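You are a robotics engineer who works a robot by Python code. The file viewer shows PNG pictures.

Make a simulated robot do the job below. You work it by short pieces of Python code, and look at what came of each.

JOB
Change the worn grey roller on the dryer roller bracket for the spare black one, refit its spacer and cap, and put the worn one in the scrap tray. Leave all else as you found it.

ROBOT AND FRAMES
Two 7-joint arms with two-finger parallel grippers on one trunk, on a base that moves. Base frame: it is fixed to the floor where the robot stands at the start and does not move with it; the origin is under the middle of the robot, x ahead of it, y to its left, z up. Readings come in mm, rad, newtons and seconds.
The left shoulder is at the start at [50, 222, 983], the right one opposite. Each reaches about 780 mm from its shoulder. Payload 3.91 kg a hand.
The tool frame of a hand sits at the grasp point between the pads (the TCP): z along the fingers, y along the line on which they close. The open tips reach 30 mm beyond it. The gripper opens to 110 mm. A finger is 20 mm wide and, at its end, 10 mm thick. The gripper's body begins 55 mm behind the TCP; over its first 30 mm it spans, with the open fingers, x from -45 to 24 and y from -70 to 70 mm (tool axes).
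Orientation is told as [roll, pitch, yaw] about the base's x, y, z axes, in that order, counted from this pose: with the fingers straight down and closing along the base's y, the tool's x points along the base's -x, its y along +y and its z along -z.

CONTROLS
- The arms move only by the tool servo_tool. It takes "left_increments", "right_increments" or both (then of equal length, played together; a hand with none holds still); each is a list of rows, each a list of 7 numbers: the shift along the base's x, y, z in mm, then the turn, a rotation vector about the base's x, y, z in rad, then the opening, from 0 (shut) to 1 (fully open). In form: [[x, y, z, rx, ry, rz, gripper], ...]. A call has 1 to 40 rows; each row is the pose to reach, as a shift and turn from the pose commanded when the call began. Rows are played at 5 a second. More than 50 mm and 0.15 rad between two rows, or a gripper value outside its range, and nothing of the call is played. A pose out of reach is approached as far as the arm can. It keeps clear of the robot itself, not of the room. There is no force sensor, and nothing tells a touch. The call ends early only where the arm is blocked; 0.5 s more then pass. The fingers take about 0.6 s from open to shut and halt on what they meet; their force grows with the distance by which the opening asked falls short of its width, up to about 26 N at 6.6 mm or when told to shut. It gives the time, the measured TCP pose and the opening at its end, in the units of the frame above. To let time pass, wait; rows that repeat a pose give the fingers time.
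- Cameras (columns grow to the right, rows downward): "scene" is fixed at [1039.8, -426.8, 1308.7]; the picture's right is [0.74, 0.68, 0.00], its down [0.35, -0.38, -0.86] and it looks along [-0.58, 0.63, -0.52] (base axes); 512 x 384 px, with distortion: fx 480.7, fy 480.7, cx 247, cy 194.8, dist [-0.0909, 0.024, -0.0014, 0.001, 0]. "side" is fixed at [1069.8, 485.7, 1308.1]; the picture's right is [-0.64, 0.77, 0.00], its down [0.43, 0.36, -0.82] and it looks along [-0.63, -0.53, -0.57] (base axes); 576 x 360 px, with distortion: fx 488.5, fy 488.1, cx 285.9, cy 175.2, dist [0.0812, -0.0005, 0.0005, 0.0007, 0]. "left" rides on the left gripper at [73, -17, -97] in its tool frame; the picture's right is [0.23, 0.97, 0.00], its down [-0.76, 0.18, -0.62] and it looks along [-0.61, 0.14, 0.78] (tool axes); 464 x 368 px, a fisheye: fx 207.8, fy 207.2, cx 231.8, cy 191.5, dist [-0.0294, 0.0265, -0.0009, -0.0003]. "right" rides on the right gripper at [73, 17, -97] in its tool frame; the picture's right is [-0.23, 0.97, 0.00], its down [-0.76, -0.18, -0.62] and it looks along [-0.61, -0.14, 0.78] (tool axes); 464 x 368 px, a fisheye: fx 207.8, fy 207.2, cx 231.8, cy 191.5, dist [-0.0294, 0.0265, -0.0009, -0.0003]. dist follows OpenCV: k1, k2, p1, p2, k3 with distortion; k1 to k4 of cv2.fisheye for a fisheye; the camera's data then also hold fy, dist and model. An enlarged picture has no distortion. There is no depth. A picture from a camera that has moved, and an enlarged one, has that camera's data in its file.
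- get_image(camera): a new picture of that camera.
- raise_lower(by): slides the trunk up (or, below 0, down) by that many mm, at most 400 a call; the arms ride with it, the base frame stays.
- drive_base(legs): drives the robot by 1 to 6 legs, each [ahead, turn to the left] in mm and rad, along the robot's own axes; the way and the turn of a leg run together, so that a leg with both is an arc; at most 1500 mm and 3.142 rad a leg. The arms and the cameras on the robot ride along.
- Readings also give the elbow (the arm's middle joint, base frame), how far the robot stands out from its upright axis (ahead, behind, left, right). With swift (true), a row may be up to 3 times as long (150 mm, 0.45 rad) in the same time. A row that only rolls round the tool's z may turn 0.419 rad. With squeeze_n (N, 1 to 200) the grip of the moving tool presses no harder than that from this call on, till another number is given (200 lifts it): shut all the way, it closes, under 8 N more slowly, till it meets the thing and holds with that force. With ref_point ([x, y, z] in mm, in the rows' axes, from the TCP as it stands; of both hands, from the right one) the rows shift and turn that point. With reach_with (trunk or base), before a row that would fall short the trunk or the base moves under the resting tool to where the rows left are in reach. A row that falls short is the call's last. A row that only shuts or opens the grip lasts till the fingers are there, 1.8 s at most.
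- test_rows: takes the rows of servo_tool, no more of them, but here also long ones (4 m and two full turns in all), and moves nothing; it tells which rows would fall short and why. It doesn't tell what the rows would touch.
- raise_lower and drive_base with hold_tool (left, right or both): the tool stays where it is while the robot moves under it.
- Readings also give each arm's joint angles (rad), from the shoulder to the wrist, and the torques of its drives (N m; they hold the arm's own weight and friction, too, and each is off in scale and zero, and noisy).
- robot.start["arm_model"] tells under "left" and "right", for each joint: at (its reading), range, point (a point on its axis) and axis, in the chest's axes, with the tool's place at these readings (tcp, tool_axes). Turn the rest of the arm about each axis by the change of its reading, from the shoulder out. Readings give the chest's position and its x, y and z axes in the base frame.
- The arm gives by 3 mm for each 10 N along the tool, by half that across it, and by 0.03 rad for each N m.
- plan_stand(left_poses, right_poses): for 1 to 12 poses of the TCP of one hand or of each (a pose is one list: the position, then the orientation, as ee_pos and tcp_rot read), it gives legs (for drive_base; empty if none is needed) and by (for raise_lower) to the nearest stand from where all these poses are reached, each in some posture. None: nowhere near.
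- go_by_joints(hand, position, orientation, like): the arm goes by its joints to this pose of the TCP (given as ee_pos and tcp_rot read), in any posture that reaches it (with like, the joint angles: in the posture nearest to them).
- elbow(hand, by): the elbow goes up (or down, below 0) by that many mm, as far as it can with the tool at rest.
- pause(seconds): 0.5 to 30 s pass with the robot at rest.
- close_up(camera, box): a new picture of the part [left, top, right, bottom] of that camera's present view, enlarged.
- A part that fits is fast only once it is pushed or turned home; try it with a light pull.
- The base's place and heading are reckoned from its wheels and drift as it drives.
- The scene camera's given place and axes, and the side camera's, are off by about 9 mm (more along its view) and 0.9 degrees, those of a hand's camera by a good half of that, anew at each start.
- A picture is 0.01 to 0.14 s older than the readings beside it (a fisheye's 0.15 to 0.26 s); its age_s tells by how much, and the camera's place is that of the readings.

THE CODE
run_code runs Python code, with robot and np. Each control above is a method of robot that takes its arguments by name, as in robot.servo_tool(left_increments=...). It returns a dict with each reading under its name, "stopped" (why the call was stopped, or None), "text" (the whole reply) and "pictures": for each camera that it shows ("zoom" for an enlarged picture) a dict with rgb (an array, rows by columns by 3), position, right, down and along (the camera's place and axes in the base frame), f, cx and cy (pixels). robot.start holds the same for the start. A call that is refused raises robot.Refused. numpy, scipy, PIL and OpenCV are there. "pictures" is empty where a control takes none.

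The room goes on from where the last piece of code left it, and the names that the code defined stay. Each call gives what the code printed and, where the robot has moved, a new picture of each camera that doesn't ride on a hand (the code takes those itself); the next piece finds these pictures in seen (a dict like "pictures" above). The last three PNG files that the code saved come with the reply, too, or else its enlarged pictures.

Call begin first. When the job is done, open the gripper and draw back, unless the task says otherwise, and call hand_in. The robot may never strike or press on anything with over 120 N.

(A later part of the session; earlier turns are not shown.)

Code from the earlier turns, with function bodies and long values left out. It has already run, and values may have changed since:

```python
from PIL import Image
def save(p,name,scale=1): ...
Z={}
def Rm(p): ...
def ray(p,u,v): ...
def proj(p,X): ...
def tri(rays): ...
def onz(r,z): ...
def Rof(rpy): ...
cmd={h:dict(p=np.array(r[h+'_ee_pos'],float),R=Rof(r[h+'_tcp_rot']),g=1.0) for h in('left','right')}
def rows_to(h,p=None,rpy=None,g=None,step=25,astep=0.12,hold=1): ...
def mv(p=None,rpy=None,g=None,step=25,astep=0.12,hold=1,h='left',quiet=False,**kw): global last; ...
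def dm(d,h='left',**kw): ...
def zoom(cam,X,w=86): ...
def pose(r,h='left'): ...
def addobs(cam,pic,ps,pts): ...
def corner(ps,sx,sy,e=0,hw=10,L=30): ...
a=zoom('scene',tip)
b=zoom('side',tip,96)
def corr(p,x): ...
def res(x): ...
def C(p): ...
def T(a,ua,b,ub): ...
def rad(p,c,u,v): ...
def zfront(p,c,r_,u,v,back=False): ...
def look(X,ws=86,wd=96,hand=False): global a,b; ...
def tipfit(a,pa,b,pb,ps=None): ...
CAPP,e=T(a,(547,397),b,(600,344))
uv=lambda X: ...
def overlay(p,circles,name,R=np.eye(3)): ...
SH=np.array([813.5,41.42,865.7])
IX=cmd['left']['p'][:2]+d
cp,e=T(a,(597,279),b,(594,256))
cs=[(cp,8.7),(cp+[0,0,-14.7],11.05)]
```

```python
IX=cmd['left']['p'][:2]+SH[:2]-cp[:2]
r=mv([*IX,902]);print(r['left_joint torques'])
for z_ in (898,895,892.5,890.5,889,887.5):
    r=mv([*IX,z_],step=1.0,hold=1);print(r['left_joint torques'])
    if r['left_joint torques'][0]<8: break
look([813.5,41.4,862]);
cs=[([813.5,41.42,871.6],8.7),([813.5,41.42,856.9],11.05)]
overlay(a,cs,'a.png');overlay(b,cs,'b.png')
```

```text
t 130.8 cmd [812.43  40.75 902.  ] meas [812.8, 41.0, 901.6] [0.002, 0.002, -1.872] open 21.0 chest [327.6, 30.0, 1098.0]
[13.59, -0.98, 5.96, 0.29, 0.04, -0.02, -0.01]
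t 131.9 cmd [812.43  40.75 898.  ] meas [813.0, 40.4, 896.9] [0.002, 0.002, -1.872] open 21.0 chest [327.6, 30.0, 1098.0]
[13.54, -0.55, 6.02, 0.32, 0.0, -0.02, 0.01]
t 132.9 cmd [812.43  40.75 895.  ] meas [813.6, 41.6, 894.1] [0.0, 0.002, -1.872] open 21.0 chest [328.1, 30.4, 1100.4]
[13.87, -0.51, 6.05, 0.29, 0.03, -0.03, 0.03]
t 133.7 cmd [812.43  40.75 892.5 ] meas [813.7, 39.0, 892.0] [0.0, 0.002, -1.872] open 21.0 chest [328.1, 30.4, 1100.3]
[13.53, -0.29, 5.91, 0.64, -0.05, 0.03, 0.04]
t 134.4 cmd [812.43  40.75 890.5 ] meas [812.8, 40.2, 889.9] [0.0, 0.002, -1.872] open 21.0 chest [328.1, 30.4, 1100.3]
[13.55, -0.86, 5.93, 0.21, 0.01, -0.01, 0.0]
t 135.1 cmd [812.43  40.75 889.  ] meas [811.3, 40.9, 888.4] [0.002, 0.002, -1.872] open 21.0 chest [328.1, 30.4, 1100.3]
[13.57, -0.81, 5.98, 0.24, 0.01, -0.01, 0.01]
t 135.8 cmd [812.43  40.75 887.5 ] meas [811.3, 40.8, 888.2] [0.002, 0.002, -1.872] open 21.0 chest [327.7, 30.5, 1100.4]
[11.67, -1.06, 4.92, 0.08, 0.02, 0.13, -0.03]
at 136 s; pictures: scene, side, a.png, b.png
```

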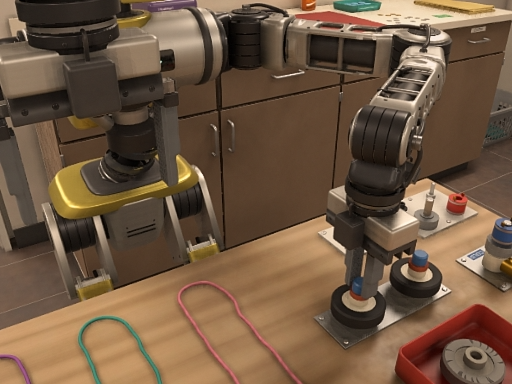

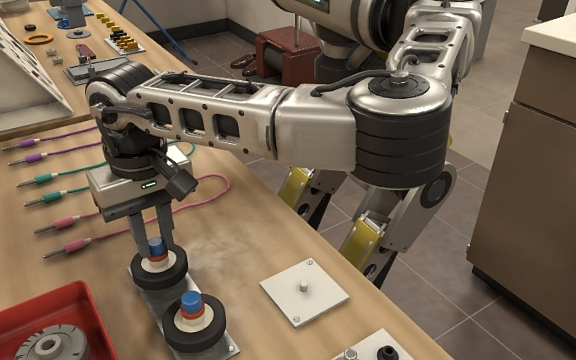

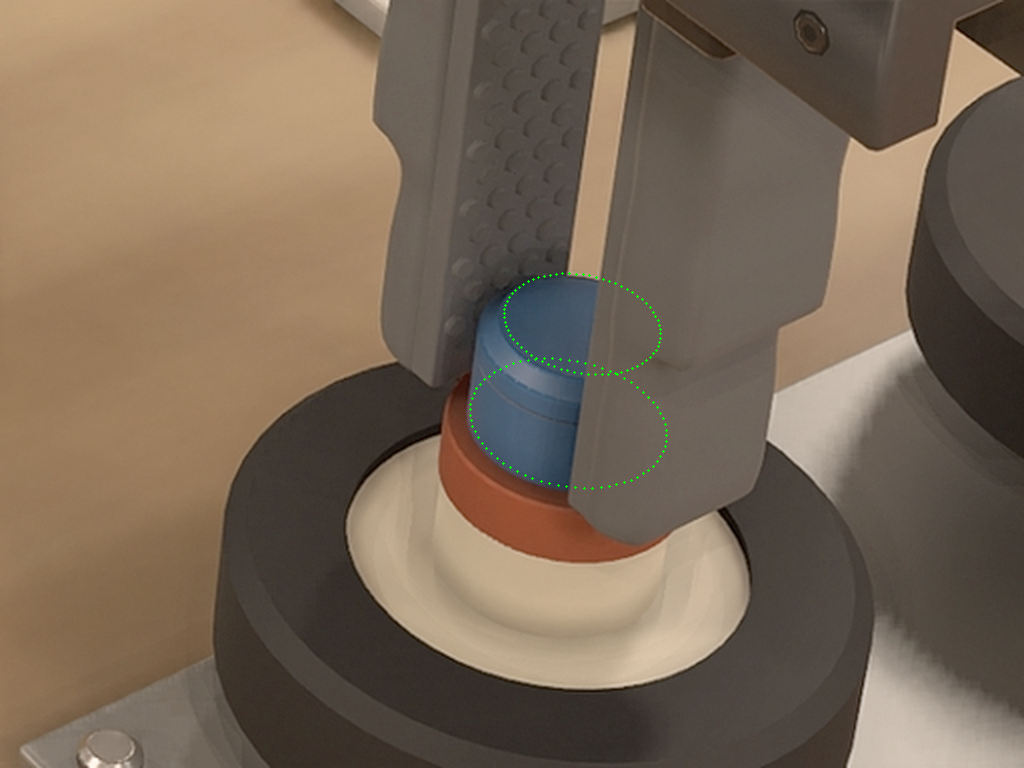

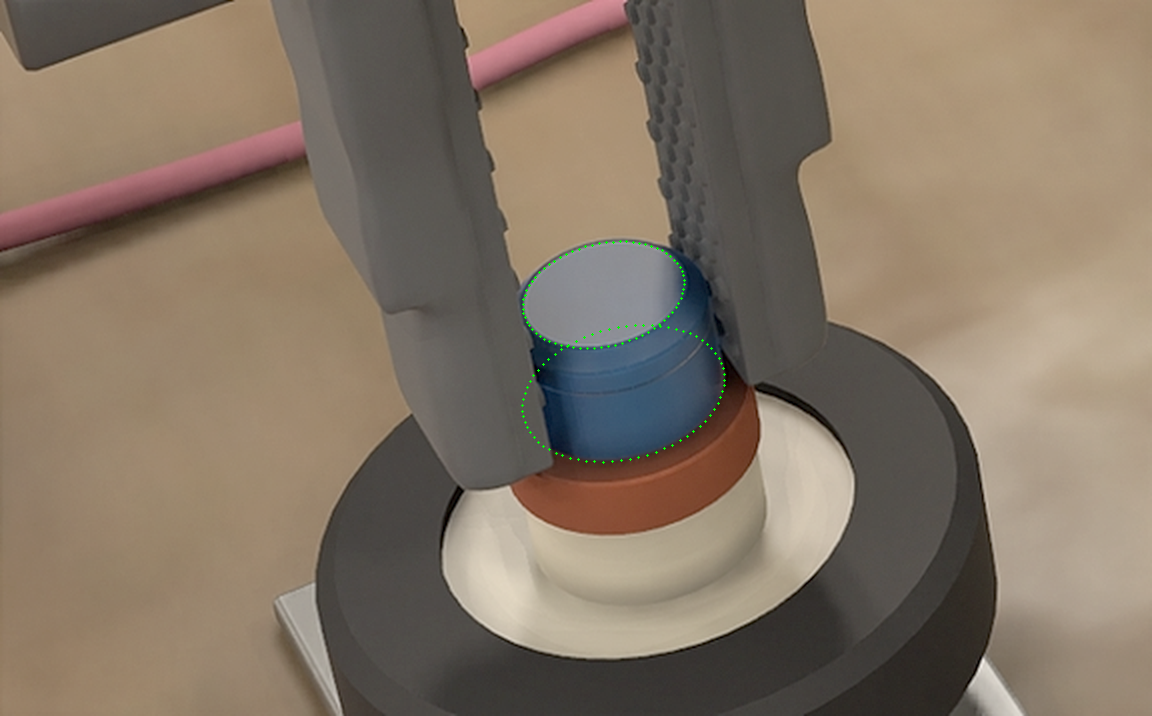

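```python
for z_ in (886.3,885.2):
    r=mv([*IX,z_],step=0.6,hold=2);print(r['left_joint torques'])
p1=zoom('side',[813.5,41.4,862],96)
for z_ in (888,889,889.6,890.2):
    r=mv([*IX,z_],step=0.8,hold=2);print(r['left_joint torques'])
look([813.5,41.4,862]);
overlay(p1,cs,'a.png');overlay(b,cs,'b.png')
```

```text
t 136.9 cmd [812.43  40.75 886.3 ] meas [811.3, 40.8, 888.2] [0.002, 0.002, -1.872] open 21.0 chest [327.6, 30.5, 1100.3]
[11.24, -0.92, 4.28, 0.15, -0.03, 0.25, 0.02]
t 137.8 cmd [812.43  40.75 885.2 ] meas [811.2, 40.8, 888.2] [0.005, 0.001, -1.87] open 21.0 chest [327.7, 30.4, 1100.3]
[10.11, -0.5, 3.65, 0.39, 0.16, -0.03, 0.0]
t 139.1 cmd [812.43  40.75 888.  ] meas [811.3, 40.7, 888.2] [0.0, 0.002, -1.87] open 21.0 chest [327.9, 30.4, 1100.3]
[12.53, -0.21, 5.19, 0.39, 0.07, 0.13, 0.0]
t 140.0 cmd [812.43  40.75 889.  ] meas [811.1, 41.3, 888.2] [0.0, 0.002, -1.87] open 21.0 chest [328.1, 30.4, 1100.3]
[13.33, -0.94, 5.85, 0.18, 0.13, -0.1, 0.0]
t 140.7 cmd [812.43  40.75 889.6 ] meas [811.1, 41.2, 888.2] [0.0, 0.002, -1.87] open 21.0 chest [328.1, 30.4, 1100.3]
[13.75, -0.96, 5.94, 0.31, 0.08, 0.01, 0.02]
t 141.4 cmd [812.43  40.75 890.2 ] meas [812.2, 40.5, 888.6] [0.0, 0.002, -1.87] open 21.0 chest [328.1, 30.4, 1100.3]
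[13.93, -0.03, 5.94, 0.36, 0.08, -0.01, 0.02]
at 141 s; pictures: scene, side, a.png, b.png
```

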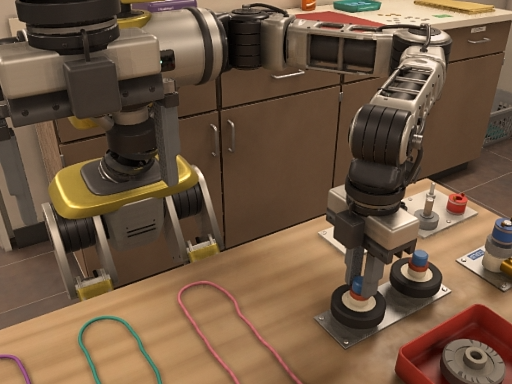

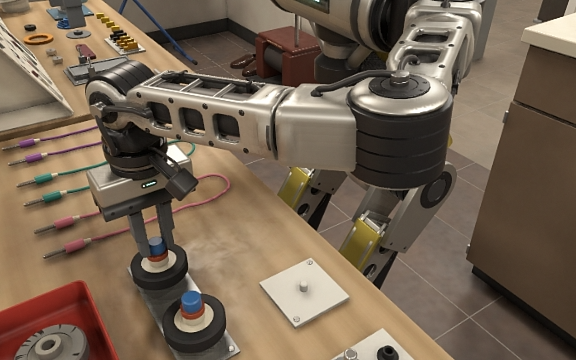

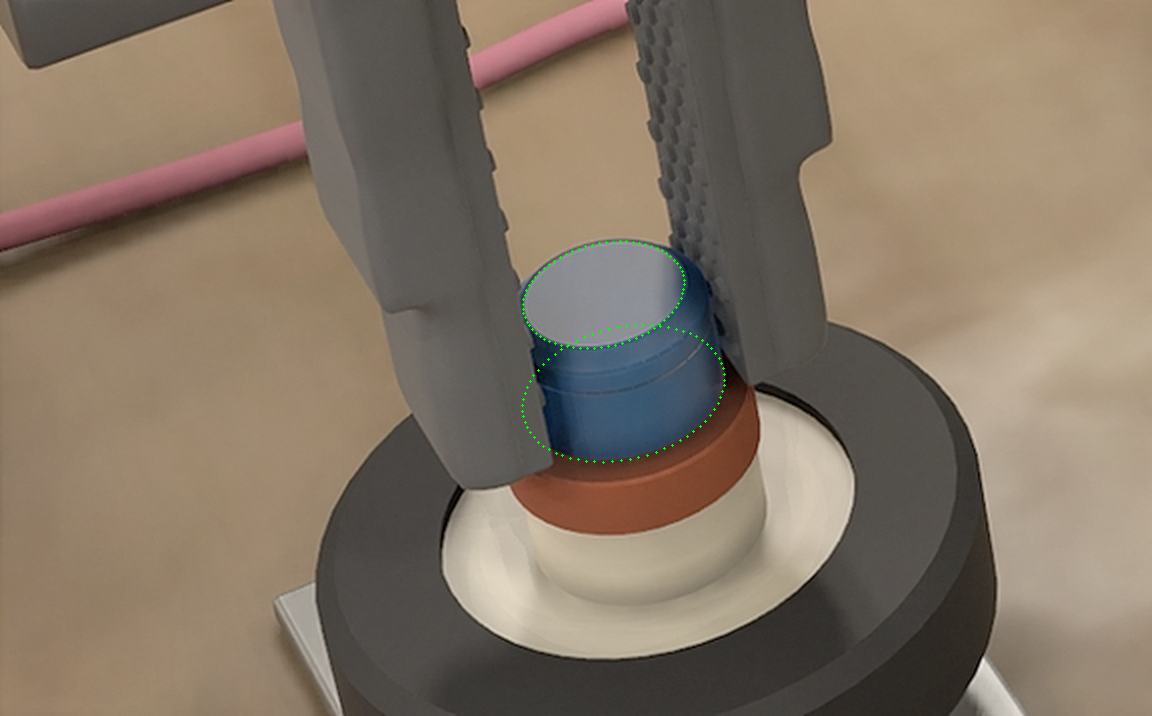

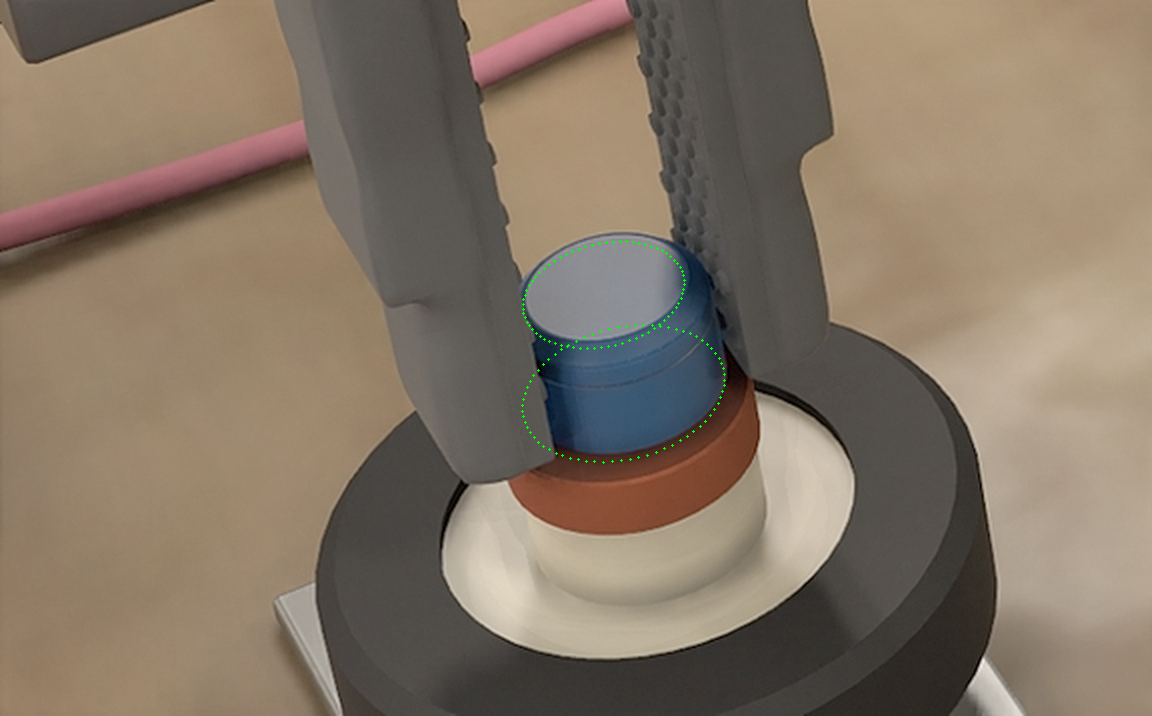

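```python
for z_ in (888,885,883,881):
    r=mv([*IX,z_],step=0.8,hold=2);print(r['left_joint torques'])
p1=zoom('side',[813.5,41.4,862],96)
for z_ in (886,888,889,890.2):
    r=mv([*IX,z_],step=1.0,hold=2);print(r['left_joint torques'])
look([813.5,41.4,862]);
overlay(p1,cs,'a.png');overlay(b,cs,'b.png')
```

```text
t 142.5 cmd [812.43  40.75 888.  ] meas [812.6, 39.8, 888.7] [0.0, 0.002, -1.87] open 21.0 chest [327.9, 30.4, 1100.3]
[12.84, -0.68, 5.27, 0.29, 0.03, 0.01, 0.01]
t 143.8 cmd [812.43  40.75 885.  ] meas [812.5, 39.8, 888.7] [0.0, 0.002, -1.87] open 21.0 chest [326.9, 30.1, 1101.5]
[10.37, -0.96, 3.78, 0.27, -0.06, 0.27, 0.02]
t 144.9 cmd [812.43  40.75 883.  ] meas [812.5, 39.8, 888.7] [0.002, 0.002, -1.87] open 21.0 chest [326.6, 30.1, 1101.5]
[8.84, -1.04, 2.84, 0.18, -0.1, 0.48, 0.03]
t 146.0 cmd [812.43  40.75 881.  ] meas [812.5, 39.8, 888.7] [0.006, 0.001, -1.87] open 21.0 chest [327.5, 30.1, 1101.6]
[7.38, -0.87, 1.78, 0.31, -0.18, 0.71, 0.02]
t 147.5 cmd [812.43  40.75 886.  ] meas [812.7, 39.8, 888.9] [0.006, 0.001, -1.87] open 21.0 chest [327.9, 29.5, 1102.0]
[10.86, -0.66, 4.27, 0.21, 0.02, 0.21, -0.04]
t 148.4 cmd [812.43  40.75 888.  ] meas [812.9, 39.8, 889.1] [0.004, 0.001, -1.87] open 21.0 chest [328.1, 29.4, 1102.0]
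[11.65, -0.72, 4.61, 0.35, 0.08, 0.09, -0.01]
t 149.1 cmd [812.43  40.75 889.  ] meas [812.9, 39.8, 889.1] [0.004, 0.001, -1.87] open 21.0 chest [328.2, 29.4, 1102.0]
[12.43, -0.54, 5.19, 0.22, 0.07, 0.0, -0.02]
t 150.0 cmd [812.43  40.75 890.2 ] meas [813.0, 39.8, 889.1] [0.004, 0.001, -1.87] open 21.0 chest [328.4, 29.4, 1102.0]
[13.71, -0.18, 5.92, 0.24, 0.07, -0.06, -0.02]
at 150 s; pictures: scene, side, a.png, b.png
```

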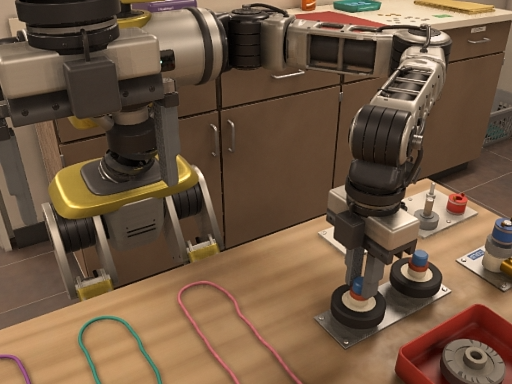

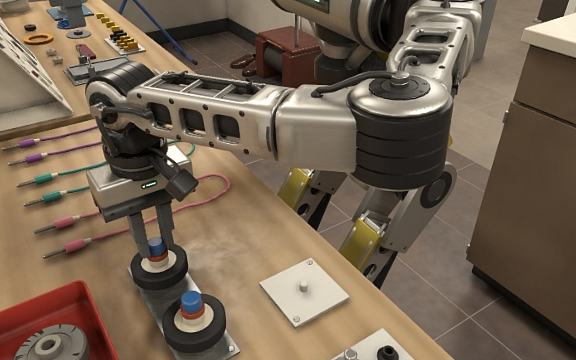

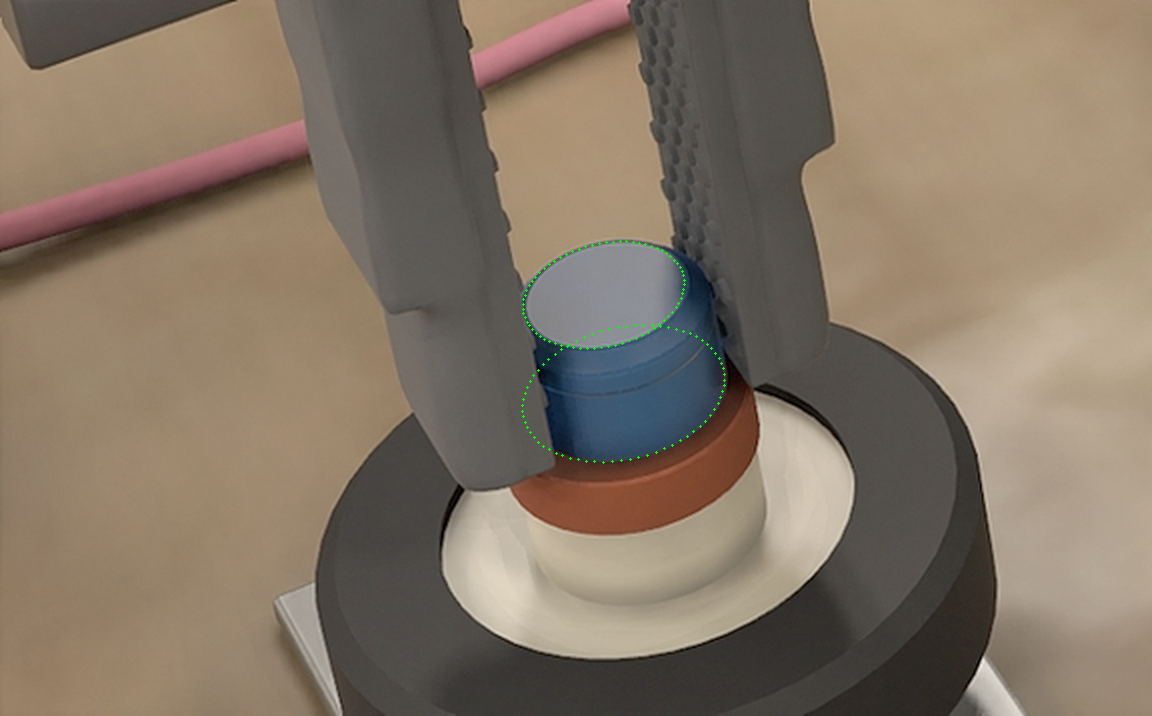

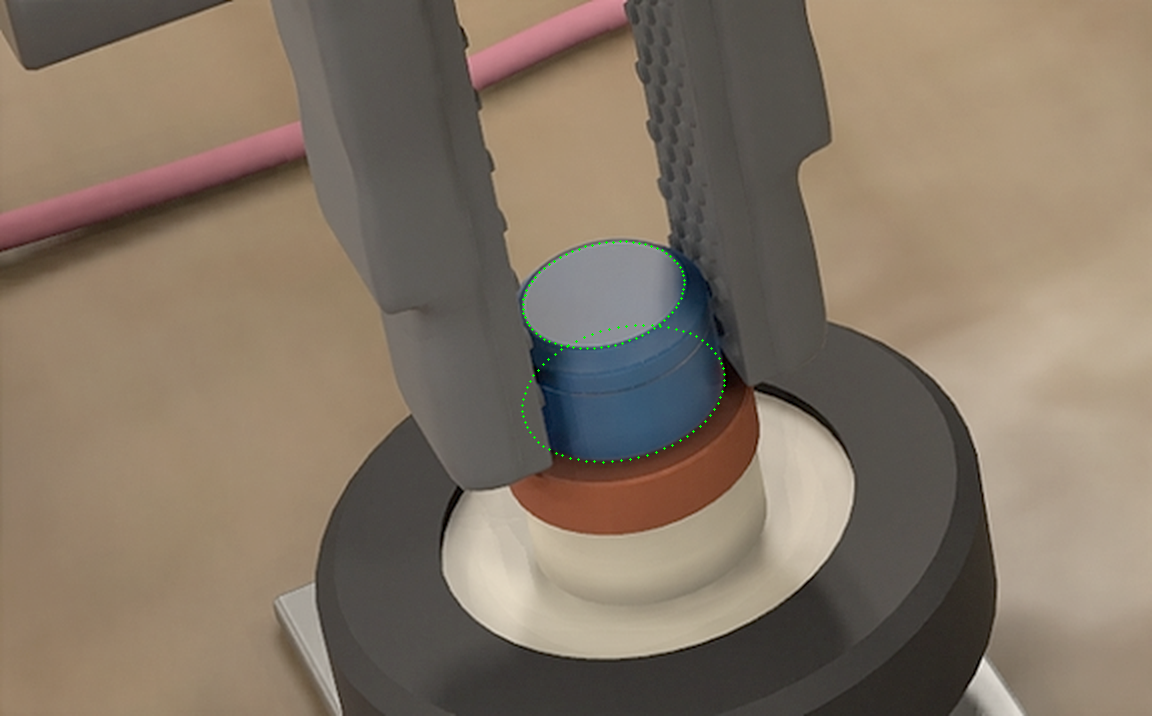

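```python
r=mv([*IX,891.7],step=0.8,hold=2);print(r['left_joint torques'])
p1=zoom('side',[813.5,41.4,862],96);overlay(p1,cs,'c.png')
r=mv([*IX,882],step=1.0,hold=3);print(r['left_joint torques'])
r=mv([*IX,888.5],step=1.5,hold=1);print(r['left_joint torques'])
mv(g=0.36,hold=2)
mv([*IX,950],step=10)
mv([760,120,1000])
n1=robot.close_up(camera='scene',box=[315,268,400,332])['pictures']['zoom']
n2=robot.close_up(camera='side',box=[112,232,208,292])['pictures']['zoom']
for nm,o_,n_ in (('a.png',Z['s1'],n1),('b.png',Z['d1'],n2)):
    im=np.hstack([o_['rgb'],n_['rgb']]);Image.fromarray(im).resize((int(im.shape[1]*1.5),int(im.shape[0]*1.5)),Image.LANCZOS).save(nm)
def blue(p):
    q=p['rgb'].astype(int);m=(q[...,2]>q[...,0]+25);m[int(m.shape[0]*.6):]=0;ys,xs=np.nonzero(m);return xs.mean(),ys.mean(),len(xs)
print(blue(Z['s1']),blue(n1),blue(Z['d1']),blue(n2))
```

```text
t 150.9 cmd [812.43  40.75 891.7 ] meas [813.0, 39.8, 889.1] [0.002, 0.0, -1.871] open 21.0 chest [328.8, 30.0, 1099.8]
[15.87, -0.19, 7.57, 0.07, 0.01, -0.12, -0.02]
t 153.6 cmd [812.43  40.75 882.  ] meas [812.9, 39.8, 889.1] [0.005, 0.003, -1.87] open 21.0 chest [326.5, 28.9, 1101.4]
[7.9, -1.49, 2.4, 0.0, -0.16, 0.89, -0.01]
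t 154.9 cmd [812.43  40.75 888.5 ] meas [813.0, 39.8, 889.1] [0.003, 0.003, -1.87] open 21.0 chest [326.6, 30.1, 1099.9]
[13.45, -0.24, 5.88, 0.5, 0.1, 0.11, 0.04]
t 155.9 cmd [812.43  40.75 888.5 ] meas [813.0, 41.2, 887.7] [0.001, 0.0, -1.871] open 39.2 chest [326.8, 30.0, 1100.0]
t 157.7 cmd [812.43  40.75 950.  ] meas [812.1, 39.4, 950.2] [0.003, -0.002, -1.871] open 39.2 chest [327.7, 30.2, 1090.5]
t 159.2 cmd [ 760.  120. 1000.] meas [759.6, 120.0, 999.3] [0.003, -0.002, -1.871] open 39.2 chest [327.7, 30.1, 1090.5]
(np.float64(275.1623814421209), np.float64(103.56816363844132), 8751) (np.float64(275.8893023255814), np.float64(103.49755813953489), 8600) (np.float64(261.67769214301006), np.float64(85.02579747377435), 9342) (np.float64(261.09261861018047), np.float64(85.06095320436616), 9253)
at 159 s; pictures: scene, side, c.png, a.png, b.png
```

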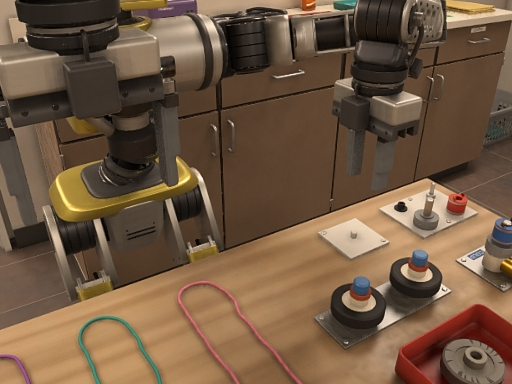

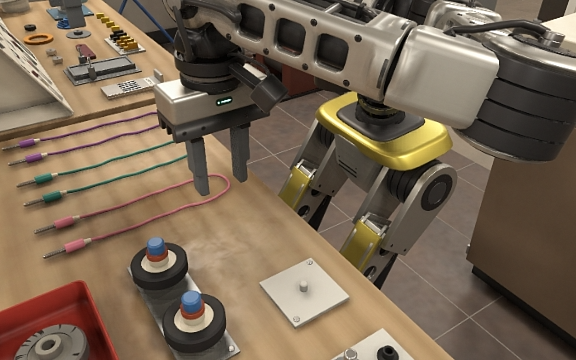

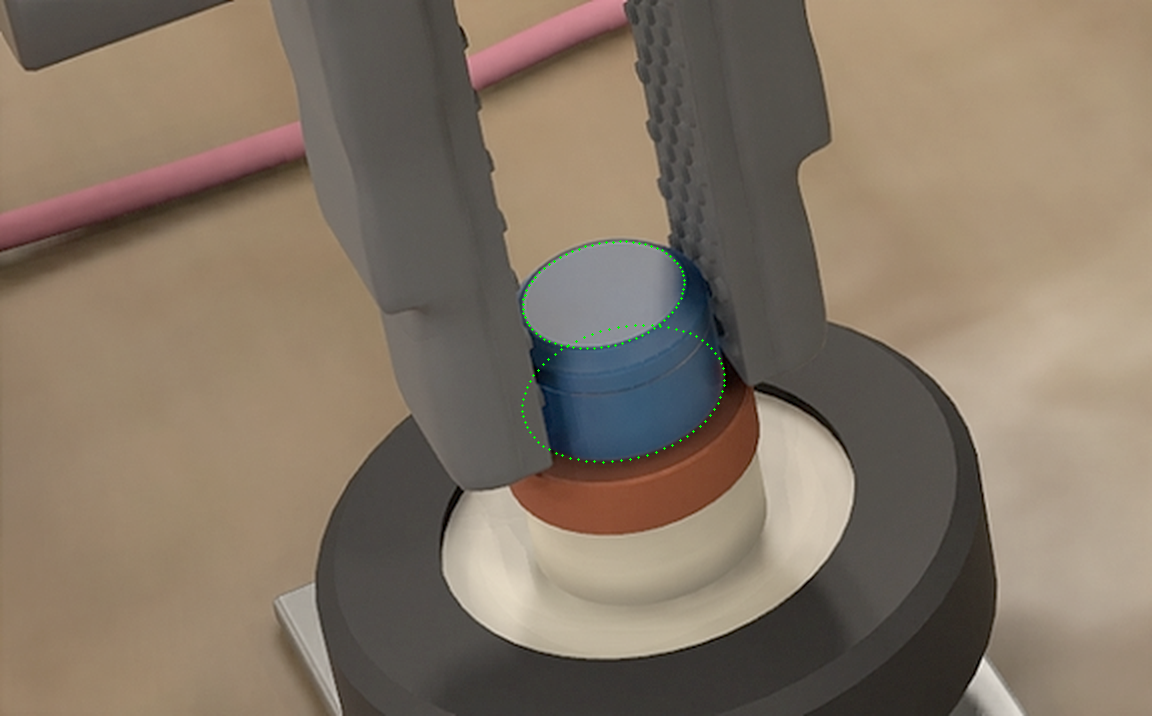

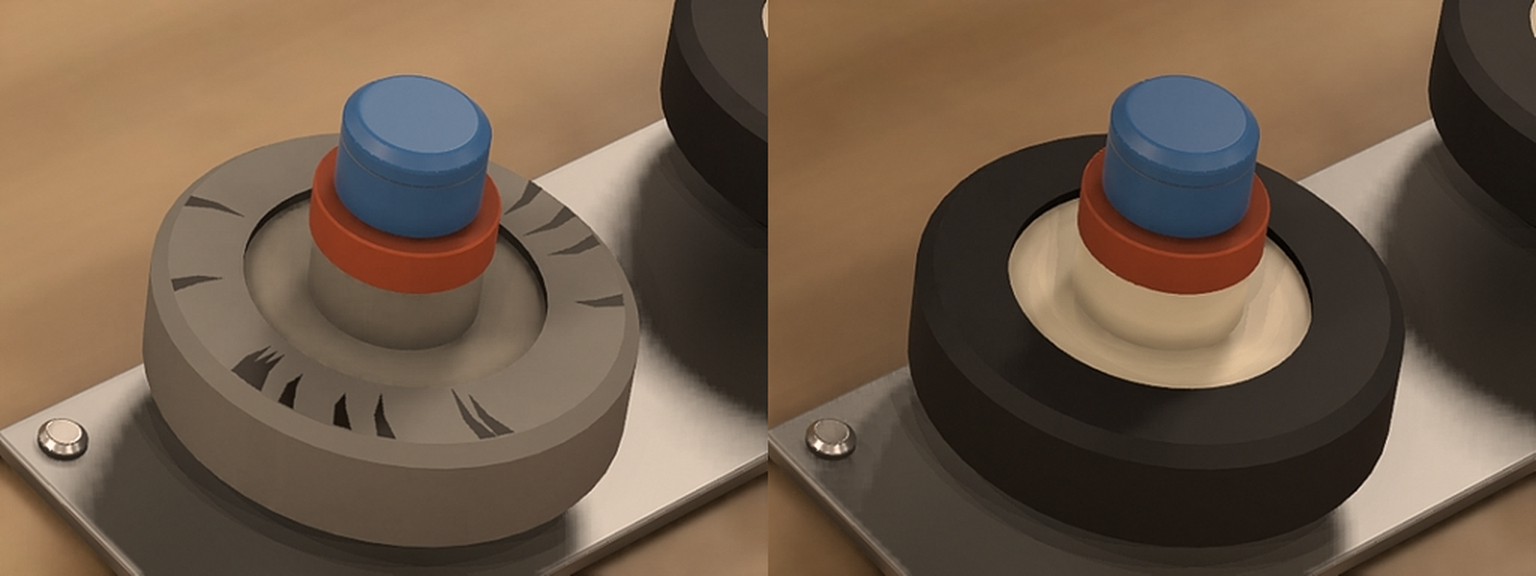

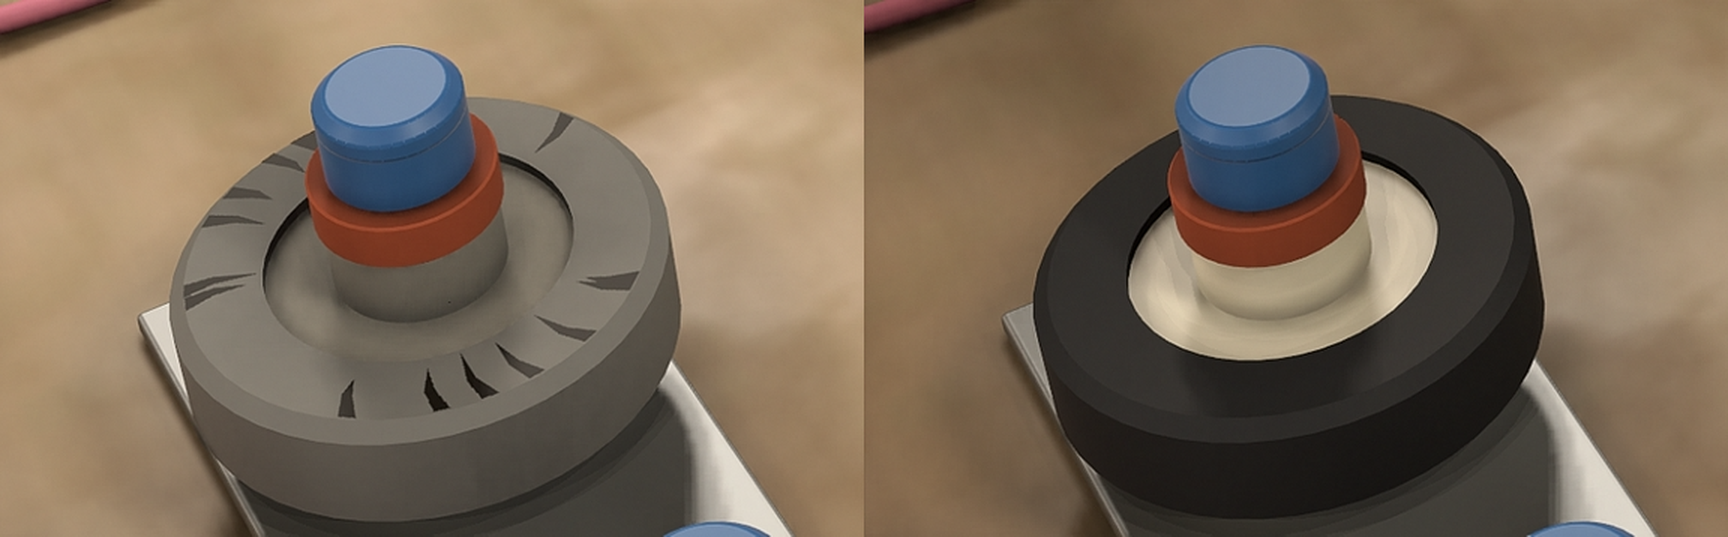

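```python
r=mv([700,150,1060],g=1.0,hold=2)
r=robot.pause(seconds=2);print(r['text'])
n0=robot.close_up(camera='scene',box=[300,170,512,384])['pictures']['zoom']
Image.fromarray(np.hstack([Z['s0']['rgb'],n0['rgb']])).resize((1536,576),Image.LANCZOS).save('a.png')
n2=robot.close_up(camera='side',box=[112,232,208,292])['pictures']['zoom'];print(blue(Z['d1']),blue(n2))
save(robot.get_image(camera='left')['pictures']['left'],'b.png',2)
```

```text
t 160.4 cmd [ 700.  150. 1060.] meas [700.8, 150.5, 1058.6] [0.004, 0.0, -1.871] open 110.3 chest [329.1, 30.3, 1092.4]
time_s: 162.4
left_ee_pos: [700.9, 150.4, 1058.5]
left_tcp_rot: [0.004, 0.0, -1.871]
left_opening: 110.3
left_joint angles: [1.962, 1.075, -1.408, 2.171, 2.023, -1.868, -0.377]
left_joint torques: [8.74, -2.29, 4.5, -1.95, 0.01, -0.01, 0.0]
left_elbow: [660.7, 419.7, 1156.0]
right_ee_pos: [704.7, -244.6, 1114.3]
right_tcp_rot: [0.0, 0.001, -0.312]
right_opening: 109.9
right_joint angles: [1.892, 0.552, -1.318, 1.515, -1.297, 1.995, -2.082]
right_joint torques: [13.86, -1.32, 7.46, -1.93, 0.25, 0.0, -0.25]
right_elbow: [497.3, -407.8, 1180.3]
trunk travel left (down, up): [-333.0, 150.0]
robot x, y, heading: [325.8, 30.5, -0.314]
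stands out: [489.0, 293.0, 537.0, 431.0]
chest position: [329.0, 30.4, 1092.4]
chest axes: [[0.9509, -0.3096, 0.0], [0.3096, 0.9509, 0.0], [0.0, 0.0, 1.0]]
(np.float64(261.67769214301006), np.float64(85.02579747377435), 9342) (np.float64(261.518617590413), np.float64(85.051679863043), 9346)
at 162 s; pictures: scene, side, a.png, b.png
```

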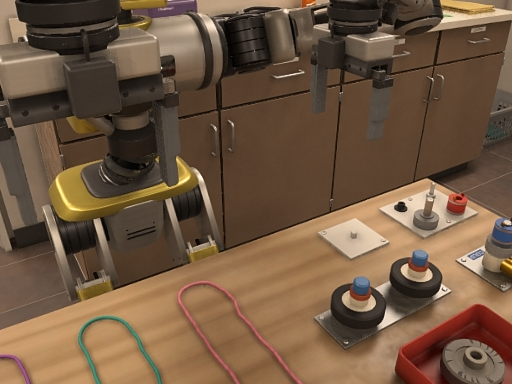

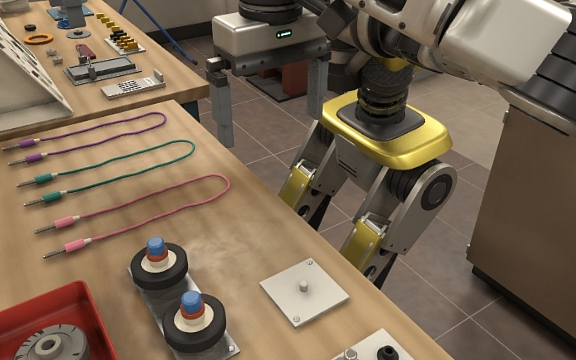

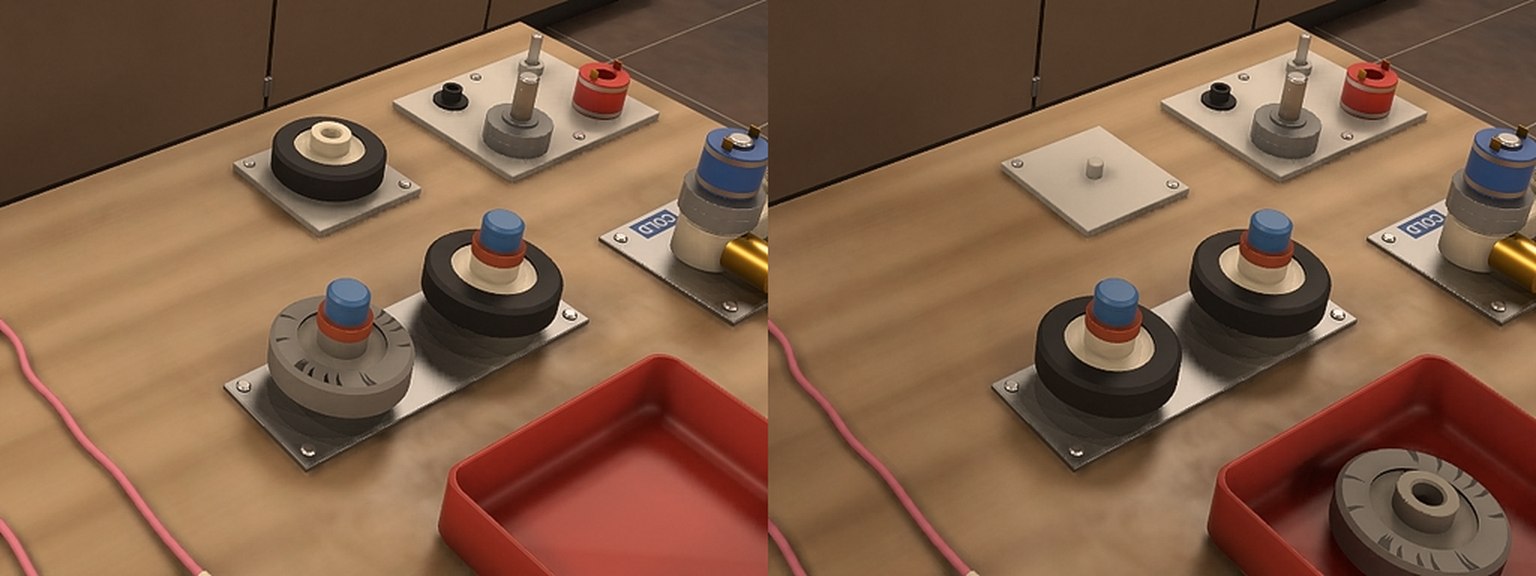

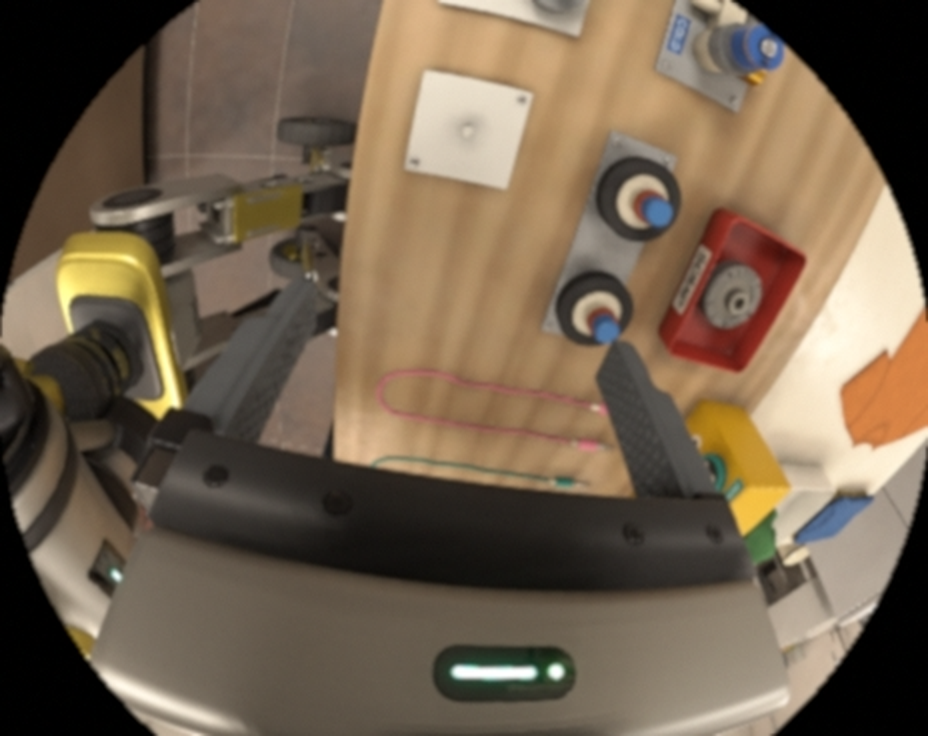

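Request:
hand_in()

```text
Handed in.
```

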